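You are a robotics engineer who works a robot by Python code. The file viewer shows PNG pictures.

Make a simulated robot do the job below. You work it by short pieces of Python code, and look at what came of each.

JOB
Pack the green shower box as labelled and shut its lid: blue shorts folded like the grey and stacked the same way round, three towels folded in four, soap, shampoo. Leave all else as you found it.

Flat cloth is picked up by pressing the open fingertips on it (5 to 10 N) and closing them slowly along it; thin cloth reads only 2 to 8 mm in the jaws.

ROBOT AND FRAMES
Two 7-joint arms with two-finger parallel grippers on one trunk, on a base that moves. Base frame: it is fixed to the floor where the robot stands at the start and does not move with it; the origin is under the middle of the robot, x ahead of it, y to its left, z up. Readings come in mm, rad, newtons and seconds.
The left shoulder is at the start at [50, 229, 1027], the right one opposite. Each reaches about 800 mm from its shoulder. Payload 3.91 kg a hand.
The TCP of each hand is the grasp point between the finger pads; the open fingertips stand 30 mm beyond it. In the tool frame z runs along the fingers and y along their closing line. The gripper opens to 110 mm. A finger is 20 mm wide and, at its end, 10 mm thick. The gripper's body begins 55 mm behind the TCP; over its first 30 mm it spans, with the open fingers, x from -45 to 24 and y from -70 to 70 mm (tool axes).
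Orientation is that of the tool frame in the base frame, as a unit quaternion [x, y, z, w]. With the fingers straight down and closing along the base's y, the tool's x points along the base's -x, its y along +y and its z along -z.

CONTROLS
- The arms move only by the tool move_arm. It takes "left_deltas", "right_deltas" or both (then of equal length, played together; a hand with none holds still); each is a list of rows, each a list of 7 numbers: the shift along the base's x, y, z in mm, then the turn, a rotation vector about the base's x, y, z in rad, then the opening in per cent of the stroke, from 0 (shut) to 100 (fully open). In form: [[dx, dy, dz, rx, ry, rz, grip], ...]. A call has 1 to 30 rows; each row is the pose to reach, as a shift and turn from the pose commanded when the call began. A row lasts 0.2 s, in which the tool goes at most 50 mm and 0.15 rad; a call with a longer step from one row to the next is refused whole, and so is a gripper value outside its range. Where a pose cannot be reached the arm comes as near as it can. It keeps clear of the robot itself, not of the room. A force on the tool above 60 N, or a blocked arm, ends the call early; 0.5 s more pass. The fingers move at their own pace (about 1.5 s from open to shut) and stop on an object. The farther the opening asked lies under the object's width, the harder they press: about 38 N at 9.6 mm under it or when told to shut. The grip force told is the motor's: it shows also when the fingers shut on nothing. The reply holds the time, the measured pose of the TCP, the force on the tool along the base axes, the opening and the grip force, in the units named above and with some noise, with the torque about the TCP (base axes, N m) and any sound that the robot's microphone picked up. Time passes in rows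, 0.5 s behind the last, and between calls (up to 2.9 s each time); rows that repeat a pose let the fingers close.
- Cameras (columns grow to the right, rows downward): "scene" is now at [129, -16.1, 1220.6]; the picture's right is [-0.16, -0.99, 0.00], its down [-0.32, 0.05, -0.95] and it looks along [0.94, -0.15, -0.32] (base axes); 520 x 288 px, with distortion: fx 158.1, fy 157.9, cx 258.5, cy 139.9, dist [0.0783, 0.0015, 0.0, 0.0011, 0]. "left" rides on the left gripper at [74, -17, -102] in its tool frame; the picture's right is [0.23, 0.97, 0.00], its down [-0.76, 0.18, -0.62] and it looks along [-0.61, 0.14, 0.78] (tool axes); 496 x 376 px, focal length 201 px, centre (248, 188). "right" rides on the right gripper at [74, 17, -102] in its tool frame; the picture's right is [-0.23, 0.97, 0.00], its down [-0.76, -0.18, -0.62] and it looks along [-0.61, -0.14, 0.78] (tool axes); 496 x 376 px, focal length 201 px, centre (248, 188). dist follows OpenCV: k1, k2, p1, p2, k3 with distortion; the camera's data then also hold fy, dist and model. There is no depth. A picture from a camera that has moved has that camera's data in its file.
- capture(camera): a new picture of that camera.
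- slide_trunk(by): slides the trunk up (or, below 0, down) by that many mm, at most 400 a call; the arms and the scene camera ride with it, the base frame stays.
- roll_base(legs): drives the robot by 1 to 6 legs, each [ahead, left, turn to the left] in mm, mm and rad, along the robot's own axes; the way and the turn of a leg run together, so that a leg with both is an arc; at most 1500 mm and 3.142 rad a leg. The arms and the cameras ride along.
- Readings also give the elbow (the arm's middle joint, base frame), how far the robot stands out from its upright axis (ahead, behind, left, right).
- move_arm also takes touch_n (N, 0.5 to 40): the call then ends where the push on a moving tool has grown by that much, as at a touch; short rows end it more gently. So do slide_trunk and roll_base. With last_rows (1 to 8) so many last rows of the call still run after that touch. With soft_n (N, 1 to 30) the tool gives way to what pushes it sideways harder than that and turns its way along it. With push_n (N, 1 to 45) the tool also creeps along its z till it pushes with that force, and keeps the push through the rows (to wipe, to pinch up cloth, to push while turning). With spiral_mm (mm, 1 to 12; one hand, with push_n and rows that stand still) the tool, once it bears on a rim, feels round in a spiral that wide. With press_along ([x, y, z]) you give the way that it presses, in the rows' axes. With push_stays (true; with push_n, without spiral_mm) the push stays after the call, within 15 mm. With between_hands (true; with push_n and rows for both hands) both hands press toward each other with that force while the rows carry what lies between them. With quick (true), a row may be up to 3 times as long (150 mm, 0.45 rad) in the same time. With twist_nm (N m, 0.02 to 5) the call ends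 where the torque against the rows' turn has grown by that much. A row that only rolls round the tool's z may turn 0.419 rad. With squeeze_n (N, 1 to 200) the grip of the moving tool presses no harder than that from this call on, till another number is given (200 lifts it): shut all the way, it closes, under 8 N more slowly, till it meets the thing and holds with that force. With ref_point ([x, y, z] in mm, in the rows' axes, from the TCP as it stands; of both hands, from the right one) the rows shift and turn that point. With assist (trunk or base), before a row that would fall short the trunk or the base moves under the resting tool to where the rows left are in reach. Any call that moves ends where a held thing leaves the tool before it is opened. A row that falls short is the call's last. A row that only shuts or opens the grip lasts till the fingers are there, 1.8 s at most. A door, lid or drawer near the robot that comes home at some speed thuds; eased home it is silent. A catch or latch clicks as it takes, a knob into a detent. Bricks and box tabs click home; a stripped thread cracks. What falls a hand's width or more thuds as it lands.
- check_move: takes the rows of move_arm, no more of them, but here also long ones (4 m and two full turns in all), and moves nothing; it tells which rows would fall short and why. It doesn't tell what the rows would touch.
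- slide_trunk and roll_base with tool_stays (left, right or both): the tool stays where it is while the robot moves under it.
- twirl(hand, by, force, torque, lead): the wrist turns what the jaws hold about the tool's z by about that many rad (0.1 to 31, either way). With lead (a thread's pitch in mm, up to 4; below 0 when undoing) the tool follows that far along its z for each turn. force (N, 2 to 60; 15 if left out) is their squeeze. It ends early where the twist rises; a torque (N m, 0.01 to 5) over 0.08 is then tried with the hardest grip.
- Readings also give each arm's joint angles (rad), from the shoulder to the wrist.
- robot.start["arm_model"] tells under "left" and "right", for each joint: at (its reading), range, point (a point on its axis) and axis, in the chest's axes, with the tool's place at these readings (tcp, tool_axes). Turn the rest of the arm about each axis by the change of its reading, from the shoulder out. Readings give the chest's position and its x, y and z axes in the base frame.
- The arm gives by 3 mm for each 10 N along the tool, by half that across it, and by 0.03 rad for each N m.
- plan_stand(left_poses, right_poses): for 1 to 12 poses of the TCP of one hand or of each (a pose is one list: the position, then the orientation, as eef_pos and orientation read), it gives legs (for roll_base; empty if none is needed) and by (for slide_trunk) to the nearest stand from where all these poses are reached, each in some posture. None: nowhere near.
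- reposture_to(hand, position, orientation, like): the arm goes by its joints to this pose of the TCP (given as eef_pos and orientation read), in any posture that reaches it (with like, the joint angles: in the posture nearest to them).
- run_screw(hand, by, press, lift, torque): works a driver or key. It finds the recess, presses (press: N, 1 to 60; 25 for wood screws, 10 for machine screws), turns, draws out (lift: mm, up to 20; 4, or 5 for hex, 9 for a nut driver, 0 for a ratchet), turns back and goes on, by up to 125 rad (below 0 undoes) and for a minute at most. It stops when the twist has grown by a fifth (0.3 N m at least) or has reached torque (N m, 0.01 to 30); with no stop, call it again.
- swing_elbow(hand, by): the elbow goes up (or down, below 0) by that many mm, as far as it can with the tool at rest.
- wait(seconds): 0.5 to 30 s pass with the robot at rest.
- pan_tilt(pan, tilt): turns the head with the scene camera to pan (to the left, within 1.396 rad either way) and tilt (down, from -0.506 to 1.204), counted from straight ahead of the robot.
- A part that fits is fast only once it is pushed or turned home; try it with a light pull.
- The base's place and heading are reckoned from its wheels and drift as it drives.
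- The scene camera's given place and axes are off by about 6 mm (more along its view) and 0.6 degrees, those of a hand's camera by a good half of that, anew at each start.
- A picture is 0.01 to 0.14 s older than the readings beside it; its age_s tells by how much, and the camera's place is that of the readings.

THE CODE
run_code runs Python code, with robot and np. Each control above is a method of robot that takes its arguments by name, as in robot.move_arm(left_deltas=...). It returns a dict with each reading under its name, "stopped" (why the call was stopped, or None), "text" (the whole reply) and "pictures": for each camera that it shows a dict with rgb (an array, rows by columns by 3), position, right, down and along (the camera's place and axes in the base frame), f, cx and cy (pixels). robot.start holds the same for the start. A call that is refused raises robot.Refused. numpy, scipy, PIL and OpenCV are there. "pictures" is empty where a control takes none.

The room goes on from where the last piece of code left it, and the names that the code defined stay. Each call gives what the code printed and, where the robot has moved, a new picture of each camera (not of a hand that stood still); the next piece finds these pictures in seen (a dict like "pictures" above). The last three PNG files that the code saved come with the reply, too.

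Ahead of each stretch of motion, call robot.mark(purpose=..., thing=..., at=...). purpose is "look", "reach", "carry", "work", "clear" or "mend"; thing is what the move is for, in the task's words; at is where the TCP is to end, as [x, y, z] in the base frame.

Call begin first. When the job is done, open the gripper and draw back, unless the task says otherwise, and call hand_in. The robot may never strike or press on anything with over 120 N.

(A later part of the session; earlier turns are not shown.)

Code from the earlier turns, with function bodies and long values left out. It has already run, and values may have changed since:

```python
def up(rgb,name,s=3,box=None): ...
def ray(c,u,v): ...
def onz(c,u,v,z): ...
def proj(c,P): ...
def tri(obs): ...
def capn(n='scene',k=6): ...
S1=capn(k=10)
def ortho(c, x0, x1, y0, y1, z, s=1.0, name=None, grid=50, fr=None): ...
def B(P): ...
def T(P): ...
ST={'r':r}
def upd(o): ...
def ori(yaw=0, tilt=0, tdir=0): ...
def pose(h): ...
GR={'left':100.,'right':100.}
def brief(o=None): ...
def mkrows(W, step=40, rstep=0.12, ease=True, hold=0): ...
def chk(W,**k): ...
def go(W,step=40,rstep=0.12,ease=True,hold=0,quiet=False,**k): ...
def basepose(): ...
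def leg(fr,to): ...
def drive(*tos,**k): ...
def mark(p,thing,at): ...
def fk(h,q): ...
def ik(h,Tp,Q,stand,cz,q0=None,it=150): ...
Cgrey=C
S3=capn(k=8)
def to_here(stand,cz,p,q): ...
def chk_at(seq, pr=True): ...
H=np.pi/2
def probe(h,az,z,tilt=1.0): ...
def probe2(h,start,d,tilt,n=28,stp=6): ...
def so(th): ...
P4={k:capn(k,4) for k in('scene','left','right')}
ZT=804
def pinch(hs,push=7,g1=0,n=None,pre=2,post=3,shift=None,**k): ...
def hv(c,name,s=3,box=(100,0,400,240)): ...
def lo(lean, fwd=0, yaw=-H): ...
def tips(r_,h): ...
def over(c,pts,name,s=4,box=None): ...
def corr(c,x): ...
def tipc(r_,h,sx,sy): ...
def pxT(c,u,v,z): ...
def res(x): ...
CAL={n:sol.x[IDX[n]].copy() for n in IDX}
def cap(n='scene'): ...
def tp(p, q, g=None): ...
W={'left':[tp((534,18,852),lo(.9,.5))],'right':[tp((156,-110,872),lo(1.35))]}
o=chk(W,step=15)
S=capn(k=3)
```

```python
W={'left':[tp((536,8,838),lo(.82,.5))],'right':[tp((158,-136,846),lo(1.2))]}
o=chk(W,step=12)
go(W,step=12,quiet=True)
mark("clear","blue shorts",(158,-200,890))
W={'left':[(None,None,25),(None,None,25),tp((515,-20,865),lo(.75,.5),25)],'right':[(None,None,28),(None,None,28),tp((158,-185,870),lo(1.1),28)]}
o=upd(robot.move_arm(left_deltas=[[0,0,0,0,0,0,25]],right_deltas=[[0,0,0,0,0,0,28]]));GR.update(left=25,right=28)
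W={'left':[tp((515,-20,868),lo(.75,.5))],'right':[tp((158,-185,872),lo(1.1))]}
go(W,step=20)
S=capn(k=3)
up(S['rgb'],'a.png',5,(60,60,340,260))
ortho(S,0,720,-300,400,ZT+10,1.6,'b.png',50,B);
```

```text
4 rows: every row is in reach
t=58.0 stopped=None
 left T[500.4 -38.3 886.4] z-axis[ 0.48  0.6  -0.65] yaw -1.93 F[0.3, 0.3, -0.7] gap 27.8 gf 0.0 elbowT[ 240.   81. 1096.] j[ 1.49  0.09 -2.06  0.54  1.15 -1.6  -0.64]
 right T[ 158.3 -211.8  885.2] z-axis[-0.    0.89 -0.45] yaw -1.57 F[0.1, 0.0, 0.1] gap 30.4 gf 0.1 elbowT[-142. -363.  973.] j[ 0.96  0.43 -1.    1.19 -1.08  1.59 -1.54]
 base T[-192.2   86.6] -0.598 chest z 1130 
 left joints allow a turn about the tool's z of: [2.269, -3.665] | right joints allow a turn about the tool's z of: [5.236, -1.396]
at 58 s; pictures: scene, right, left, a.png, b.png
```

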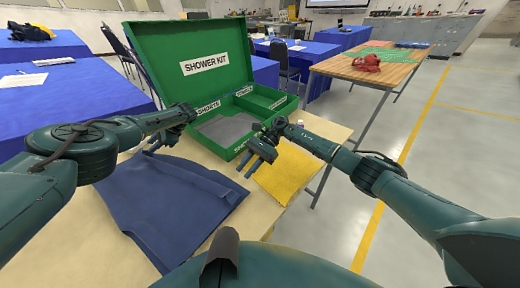

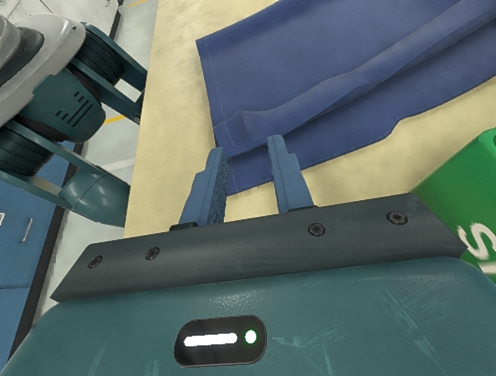

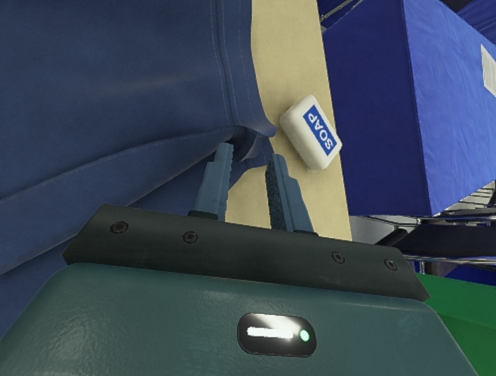

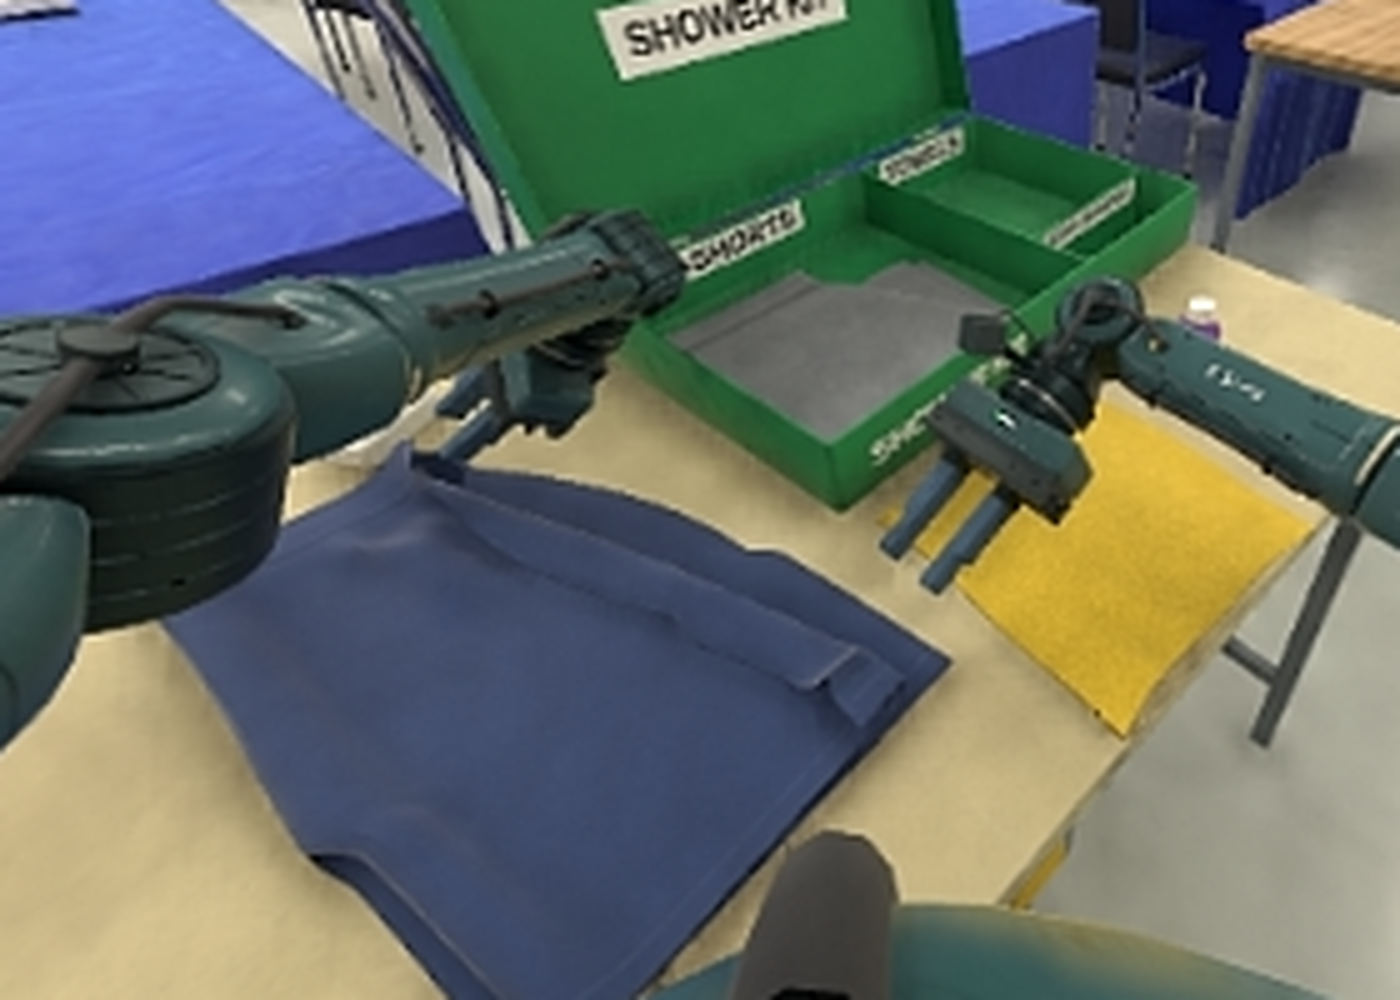

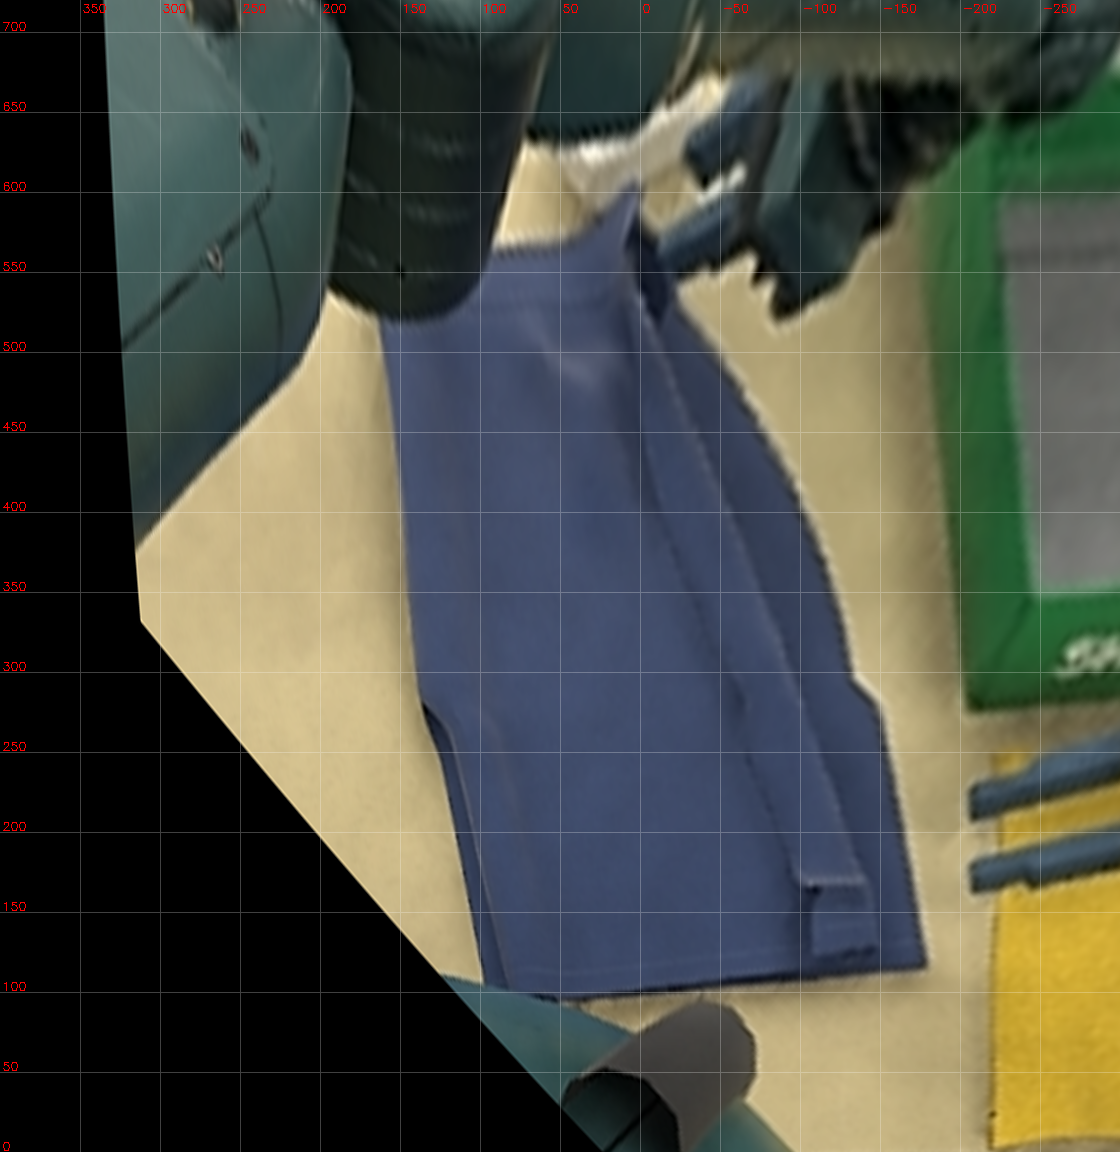

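```python
CLh=capn('left',4);CRh=capn('right',4)
up(CLh['rgb'],'a.png',4,(0,20,360,280));up(CRh['rgb'],'b.png',4,(170,0,496,230))
ortho(CRh,60,560,-220,140,ZT+14,2.4,'c.png',50,B);
```

```text
at 58 s; pictures: a.png, b.png, c.png
```

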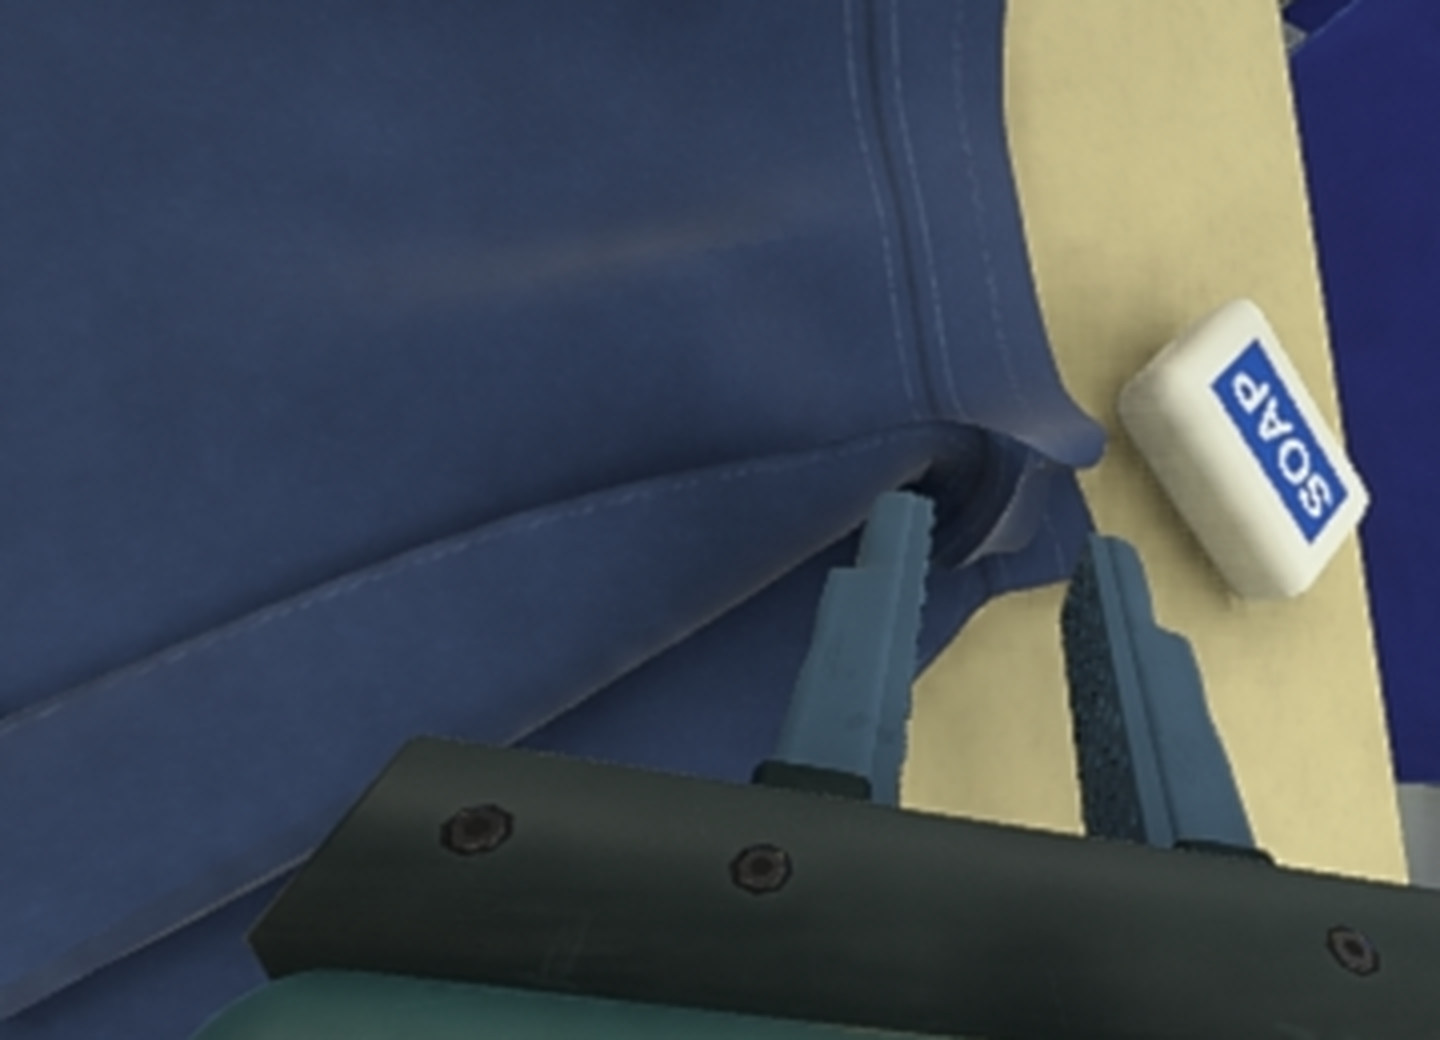

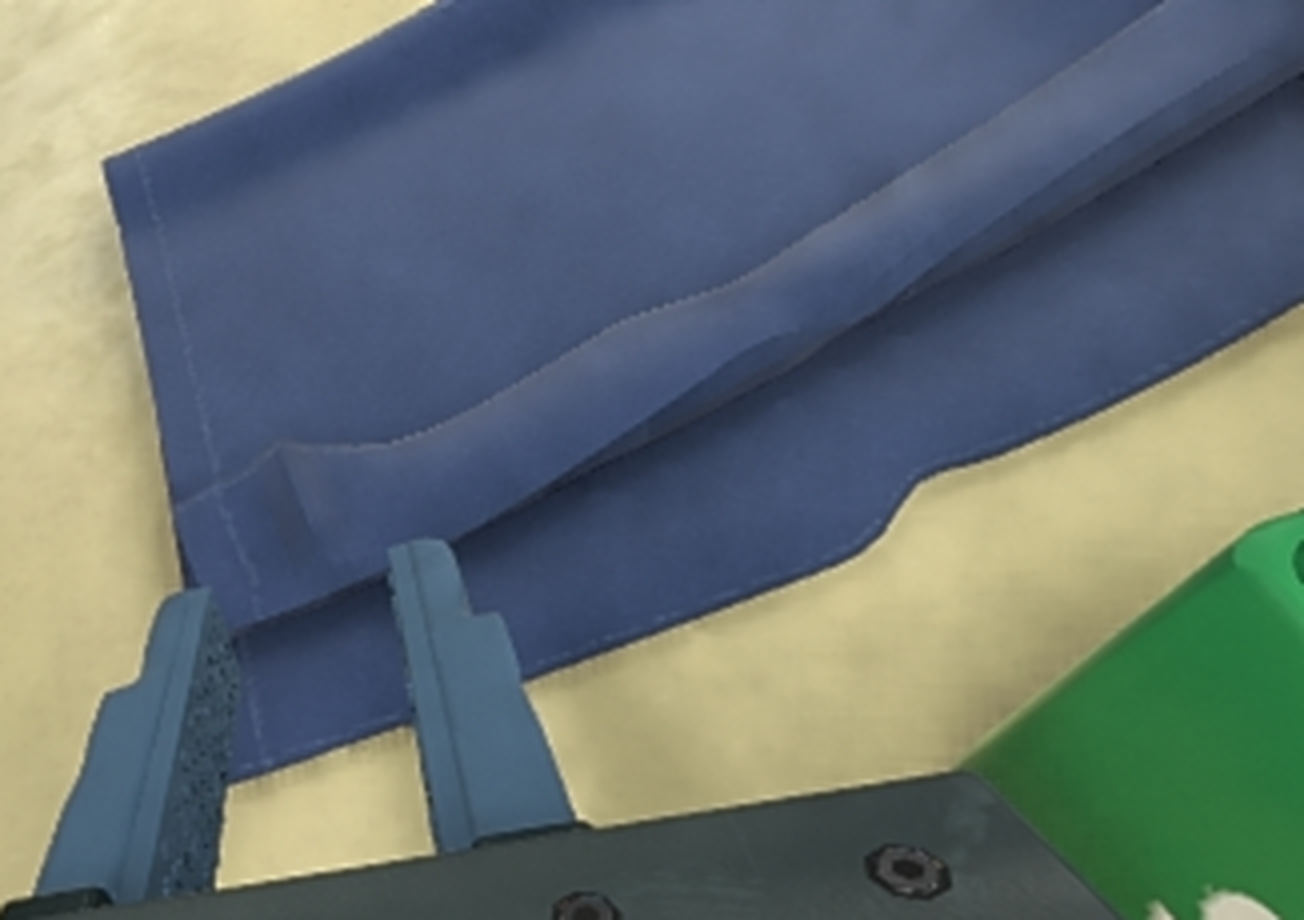

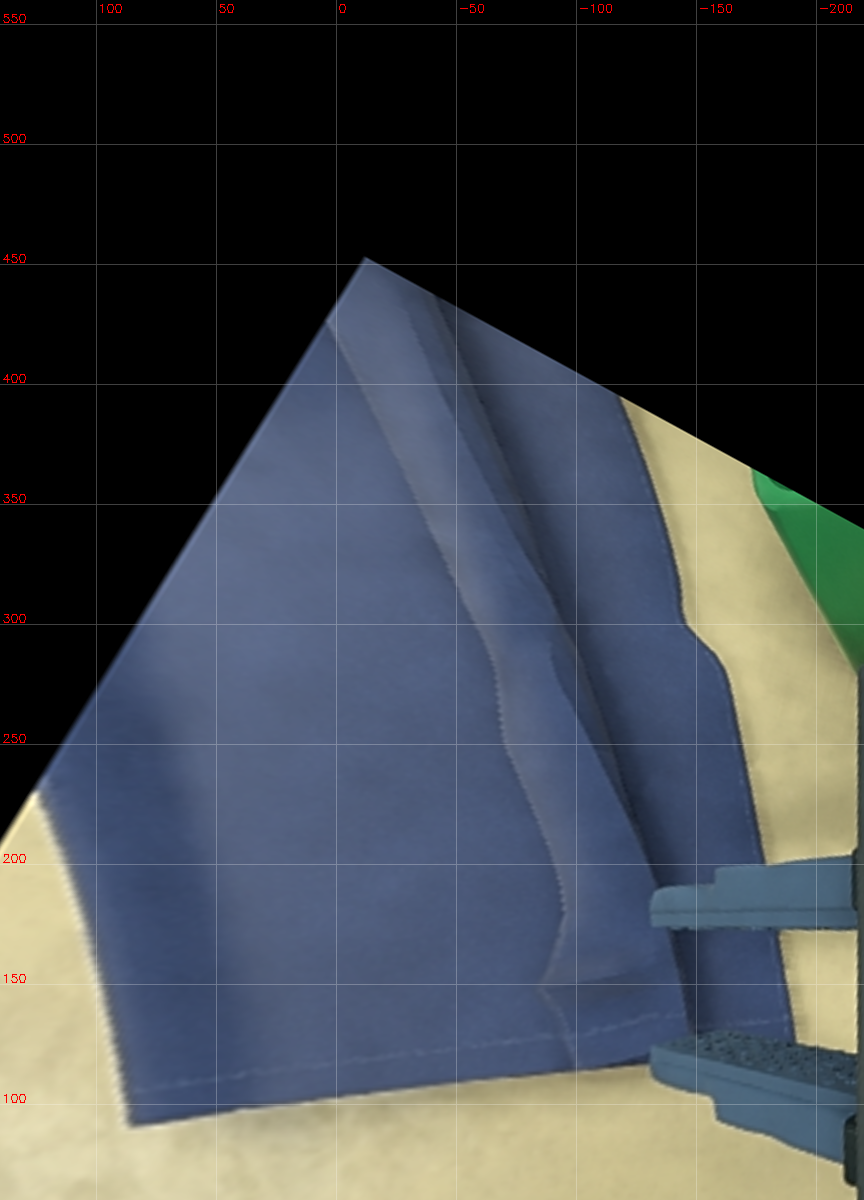

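```python
W={'left':[tp((500,-35,885),lo(.5,.35),50),tp((465,10,890),lo(.15,.1,-H+.25),90),tp((450,42,840),lo(0,0,-H+.33),100)],
   'right':[tp((175,-150,885),lo(.7),55),tp((195,-75,885),lo(.2,0,-H+.2),90),tp((202,-45,840),lo(0,0,-H+.25),100)]}
o=chk(W,step=35)
mark("mend","blue shorts",(202,-45,842))
go(W,step=35)
CLh=capn('left',3);CRh=capn('right',3)
ortho(CLh,340,620,-120,140,ZT+12,3,'a.png',20,B);ortho(CRh,80,360,-200,60,ZT+12,3,'b.png',20,B);
```

```text
11 rows: every row is in reach
t=60.7 stopped=None
 left T[449.6  42.1 870.3] z-axis[-0.  0. -1.] yaw -1.24 F[-0.5, 0.3, -0.1] gap 107.8 gf 0.1 elbowT[ 286.  290. 1110.] j[ 1.49  0.8  -1.67  1.25  1.57 -1.4  -0.19]
 right T[202.  -44.9 870. ] z-axis[ 0. -0. -1.] yaw -1.32 F[0.2, 0.0, 0.2] gap 107.5 gf 0.0 elbowT[  -5. -263. 1063.] j[ 1.35 -0.09 -1.54  1.39 -1.8   1.58 -0.95]
 base T[-192.2   86.6] -0.598 chest z 1130 
 left joints allow a turn about the tool's z of: [2.793, -3.142] | right joints allow a turn about the tool's z of: [4.189, -1.92]
at 61 s; pictures: scene, right, left, a.png, b.png
```

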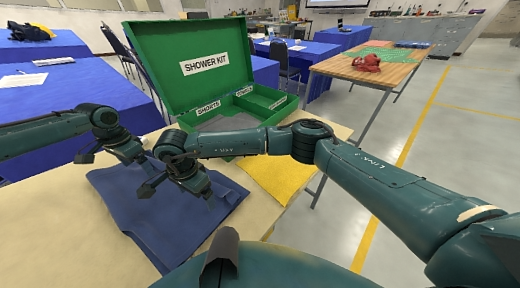

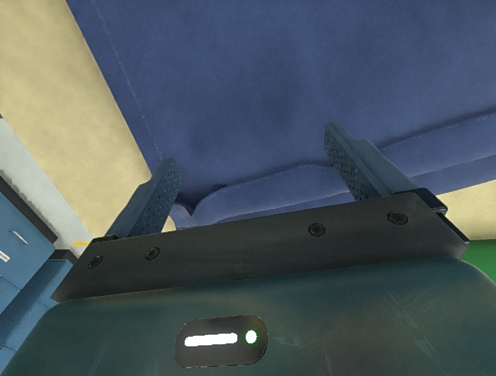

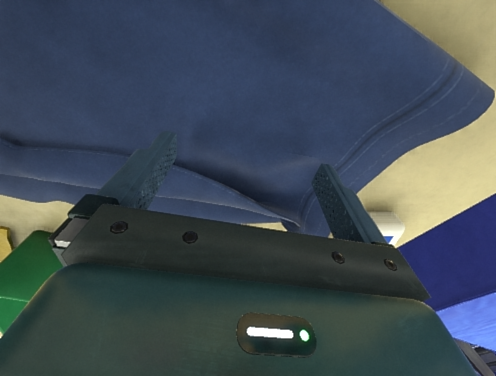

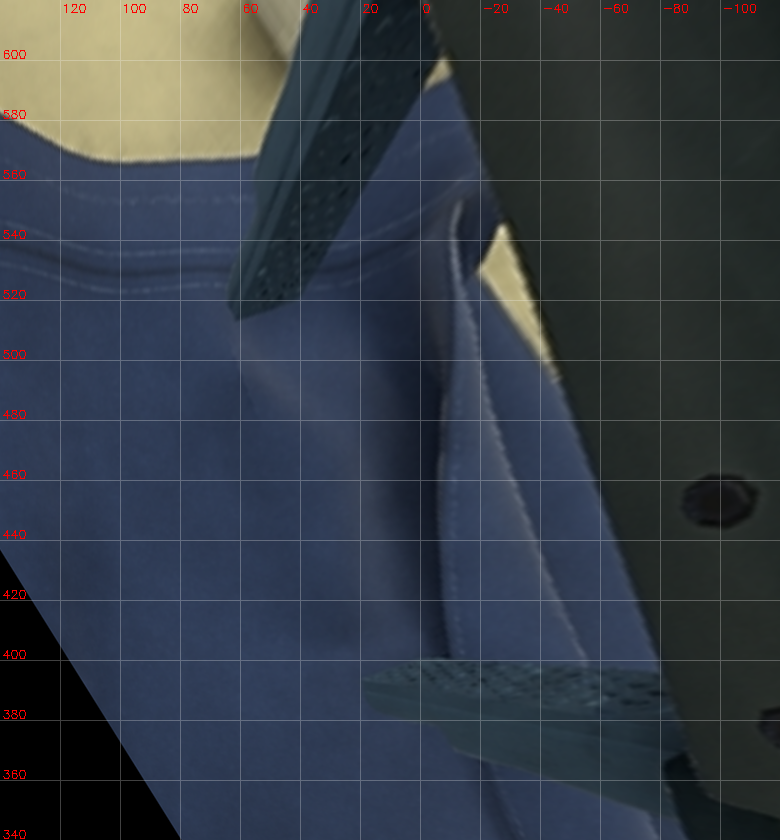

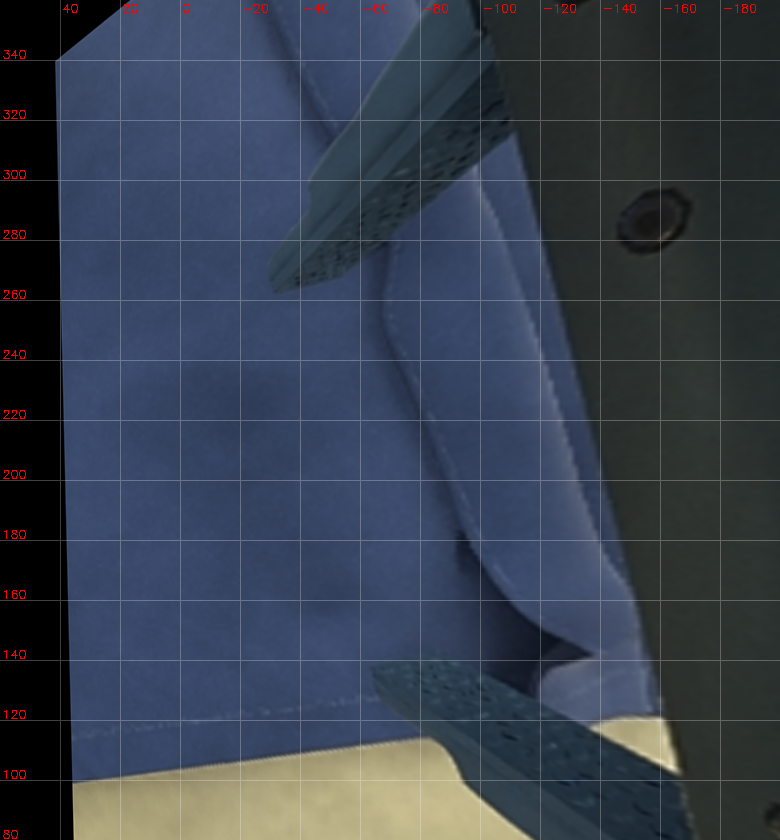

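```python
mark("mend","blue shorts",(220,-160,843))
W={'left':[tp((450,34,814),lo(0,0,-H+.33))],'right':[tp((202,-48,813),lo(0,0,-H+.25))]}
o=go(W,step=10,touch_n=3,ease=False)
W={'left':[tp((466,-72,814),lo(0,0,-H+.33))],'right':[tp((220,-160,813),lo(0,0,-H+.25))]}
o=chk(W,step=12)
go(W,step=12)
S=capn(k=3)
up(S['rgb'],'a.png',5,(60,60,340,260))
```

```text
t=62.2 stopped=None
 left T[449.9  33.3 843.3] z-axis[-0.  0. -1.] yaw -1.24 F[-0.1, 0.4, 0.0] gap 107.8 gf 0.2 elbowT[ 286.  276. 1097.] j[ 1.44  0.76 -1.67  1.2   1.55 -1.36 -0.19]
 right T[202.2 -47.5 843.3] z-axis[ 0. -0. -1.] yaw -1.32 F[-0.3, -0.2, 0.0] gap 107.5 gf 0.0 elbowT[  -8. -261. 1050.] j[ 1.31 -0.09 -1.58  1.37 -1.83  1.53 -0.96]
 base T[-192.2   86.6] -0.598 chest z 1130 
 left joints allow a turn about the tool's z of: [2.793, -3.142] | right joints allow a turn about the tool's z of: [4.363, -1.92]
11 rows: every row is in reach
t=64.8 stopped=None
 left T[465.7 -72.2 844.8] z-axis[ 0. -0. -1.] yaw -1.24 F[-0.2, 0.5, 0.0] gap 107.8 gf 0.2 elbowT[ 272.  151. 1088.] j[ 1.43  0.35 -1.65  0.67  1.59 -1.39 -0.32]
 right T[ 220.  -160.6  843.3] z-axis[-0.  0. -1.] yaw -1.32 F[0.2, 0.2, -0.1] gap 107.5 gf 0.1 elbowT[ -37. -315. 1059.] j[ 1.34  0.11 -1.56  1.3  -1.79  1.5  -1.22]
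 base T[-192.2   86.6] -0.598 chest z 1131 
 left joints allow a turn about the tool's z of: [2.618, -3.316] | right joints allow a turn about the tool's z of: [4.538, -1.745]
at 65 s; pictures: scene, right, left, a.png
```

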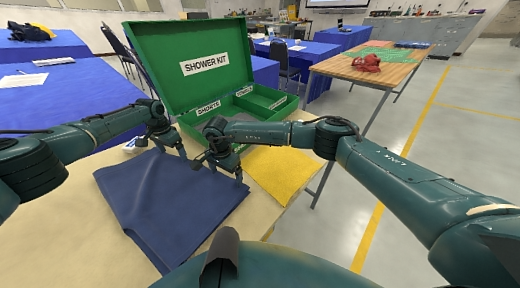

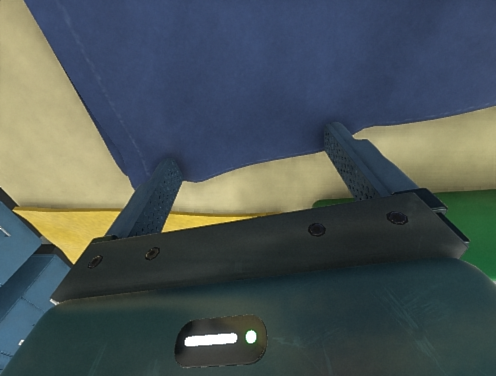

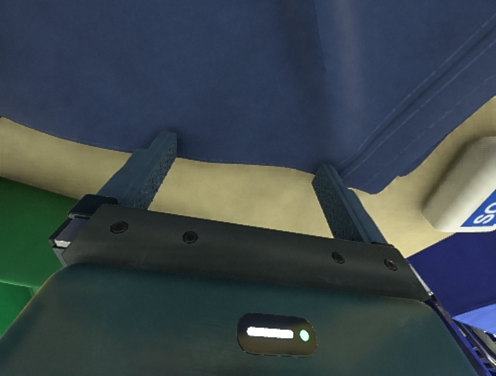

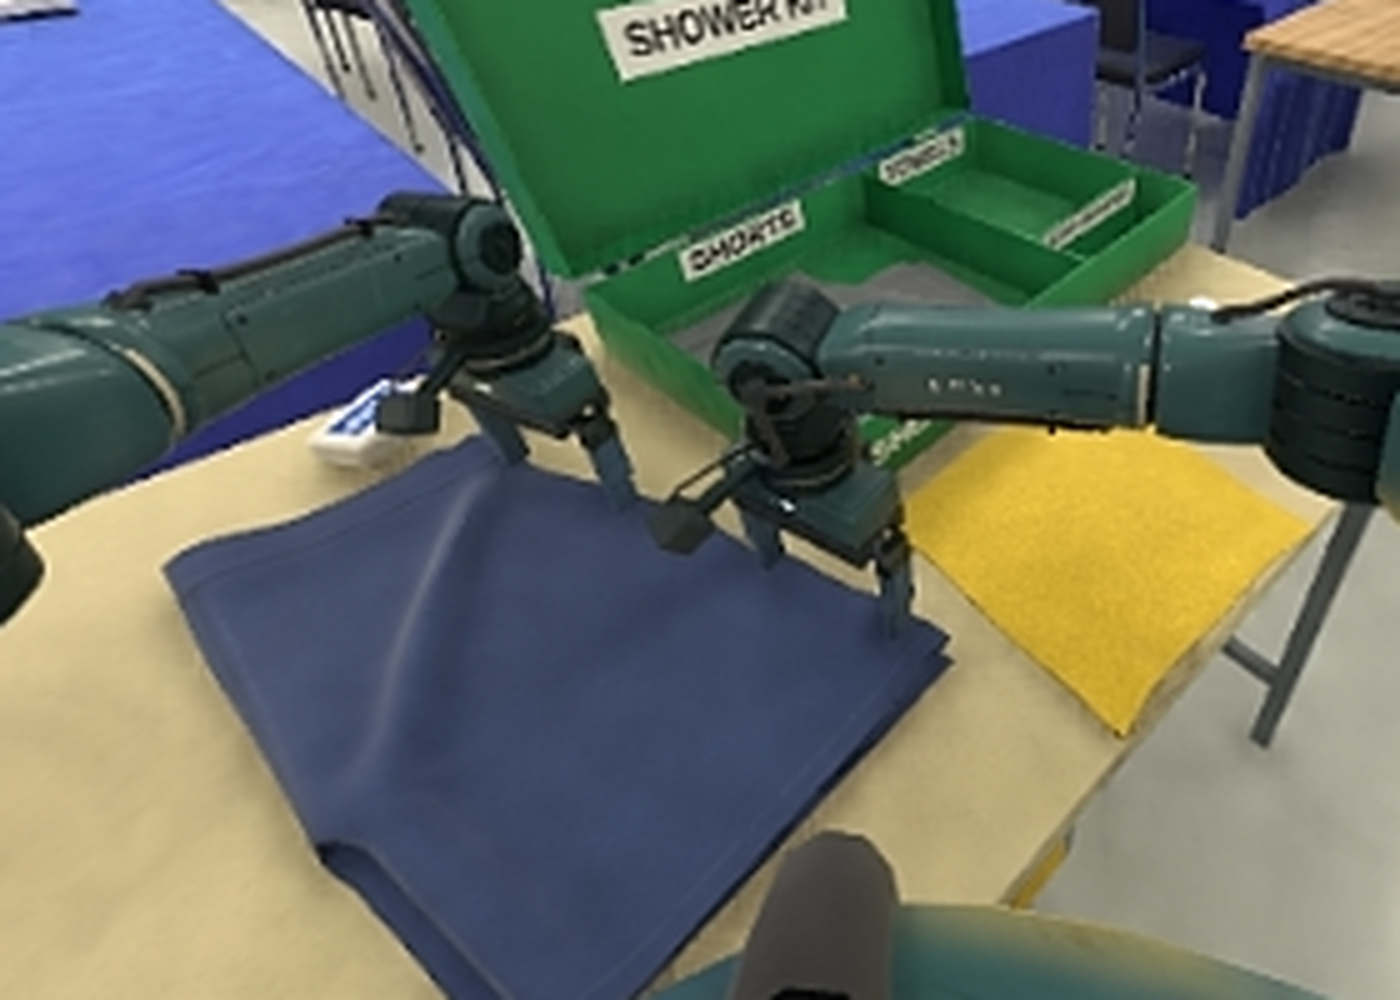

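```python
st2=(-170,5,0.03)
def rel(st,p,q,g=None):
    pp,qq=to_here(st,ST['r']['chest position'][2],p,q);return (pp,qq,g)
W={'left':[tp((455,-72,870),lo(0,0,-H+.25),90),rel(st2,(305,110,960),ori(-H),70)],'right':[tp((205,-160,880),lo(0,0,-H+.15),90),rel(st2,(315,-115,960),ori(-H),70)]}
o=chk(W)
mark("reach","blue shorts",(305,110,960))
go(W)
drive(st2)
S=capn(k=4);CLh=capn('left',3);CRh=capn('right',3)
ortho(S,50,700,-300,300,ZT+10,1.8,'a.png',50,B);
ortho(CLh,80,560,-100,220,ZT+10,2.2,'b.png',50,B);ortho(CRh,80,560,-300,0,ZT+10,2.2,'c.png',50,B);
```

```text
11 rows: every row is in reach
t=67.4 stopped=None
 left T[ 253.9 -106.8  960. ] z-axis[-0. -0. -1.] yaw -2.20 F[-0.3, 0.4, -0.1] gap 77.8 gf 0.0 elbowT[ 284.  192. 1151.] j[ 1.65  0.49 -1.61  1.63  1.64 -1.56 -0.46]
 right T[ 129.8 -295.5  959.9] z-axis[-0.  0. -1.] yaw -2.20 F[0.2, 0.0, -0.2] gap 76.5 gf 0.1 elbowT[-143. -412. 1104.] j[ 1.46  0.58 -1.36  1.66 -1.65  1.73 -0.47]
 base T[-192.2   86.6] -0.596 chest z 1129 
 left joints allow a turn about the tool's z of: [2.443, -3.491] | right joints allow a turn about the tool's z of: [3.491, -2.443]
t=69.5 stopped=None
 left T[304.3 108.8 959.9] z-axis[ 0. -0. -1.] yaw -1.57 F[-0.2, -0.1, -0.2] gap 77.8 gf 0.1 elbowT[ 153.  369. 1151.] j[ 1.65  0.49 -1.61  1.63  1.64 -1.56 -0.46]
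 right T[ 314.1 -116.6  960.2] z-axis[-0. -0. -1.] yaw -1.57 F[0.1, -0.1, 0.0] gap 76.5 gf 0.1 elbowT[ 161. -370. 1104.] j[ 1.46  0.58 -1.36  1.66 -1.65  1.73 -0.47]
 base T[-167.5   -0.7] 0.031 chest z 1129
at 70 s; pictures: scene, right, left, a.png, b.png, c.png
```

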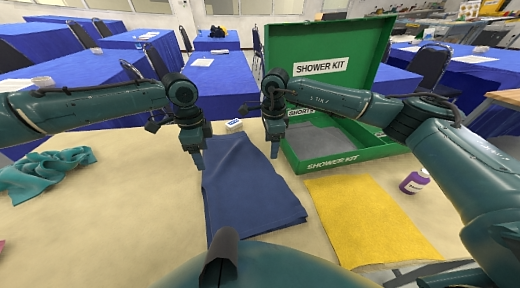

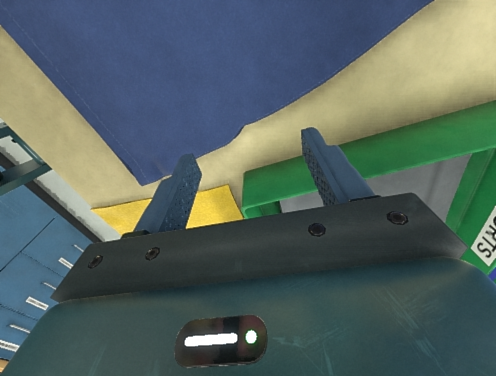

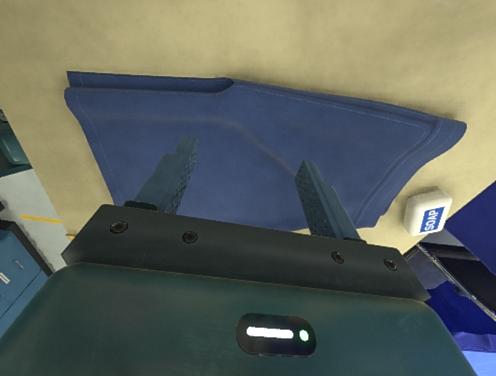

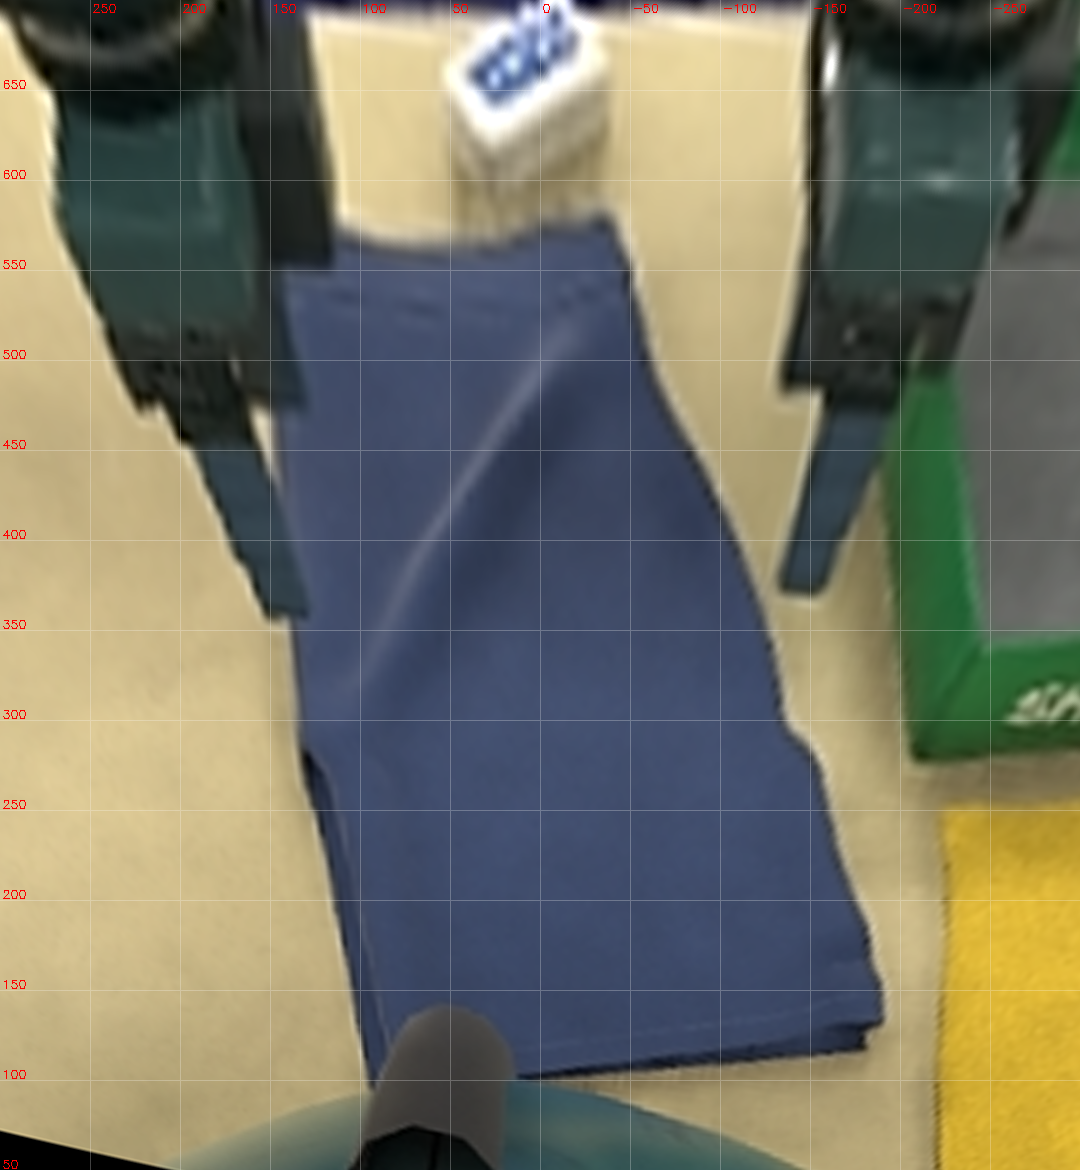

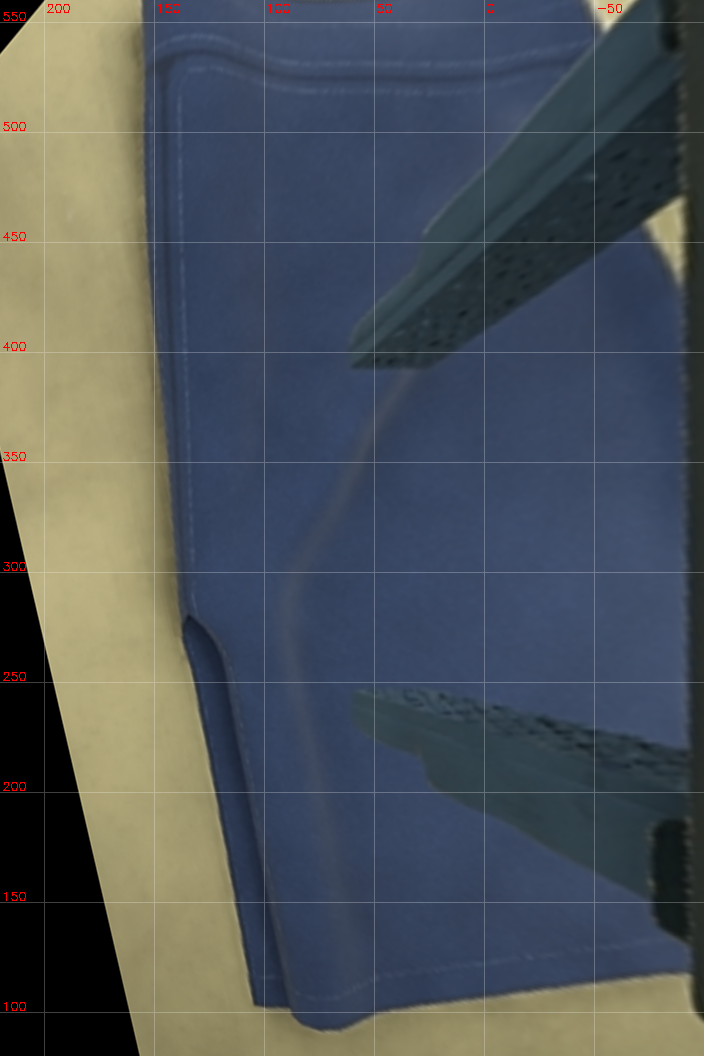

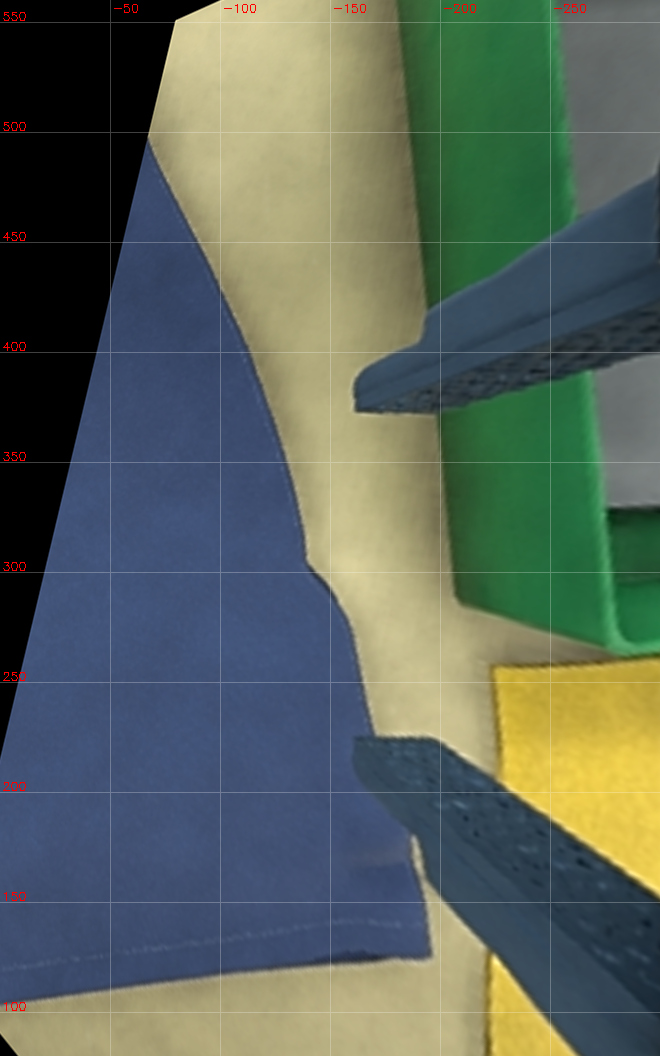

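```python
S3c=corr(S3,CAL['scene']);P4c=corr(P4['scene'],CAL['scene']);S1c=corr(S1,CAL['scene']);Cg=corr(Cgrey,CAL['right']);S7=S;CR7=CRh
for nm,px in [('FLtop',(292.8,173.4)),('FRtop',(404.7,147.1)),('BLtop',(266.4,127.8)),('BRtop',(351.2,113.1)),('divF',(363.4,156.2)),('crossR',(388.6,138.9))]:
    print(nm,[T(onz(S3c,*px,z)).round().tolist() for z in (884,894,904)])
print('FLbot',T(onz(S3c,291.7,183.7,804)))
up(S7['rgb'],'a.png',8,(250,5,420,185));up(P4c['rgb'],'b.png',10,(205,5,335,140))
ortho(Cg,250,700,-620,-130,ZT+12,2.2,'c.png',50,B);
```

```text
FLtop [[286.0, -203.0, 884.0], [279.0, -199.0, 894.0], [272.0, -195.0, 904.0]]
FRtop [[347.0, -784.0, 884.0], [339.0, -769.0, 894.0], [331.0, -755.0, 904.0]]
BLtop [[628.0, -167.0, 884.0], [615.0, -164.0, 894.0], [601.0, -161.0, 904.0]]
BRtop [[682.0, -742.0, 884.0], [668.0, -728.0, 894.0], [653.0, -714.0, 904.0]]
divF [[325.0, -558.0, 884.0], [317.0, -548.0, 894.0], [310.0, -537.0, 904.0]]
crossR [[414.0, -762.0, 884.0], [405.0, -748.0, 894.0], [395.0, -734.0, 904.0]]
FLbot [ 288.08474845 -210.66990316  804.        ]
at 70 s; pictures: a.png, b.png, c.png
```

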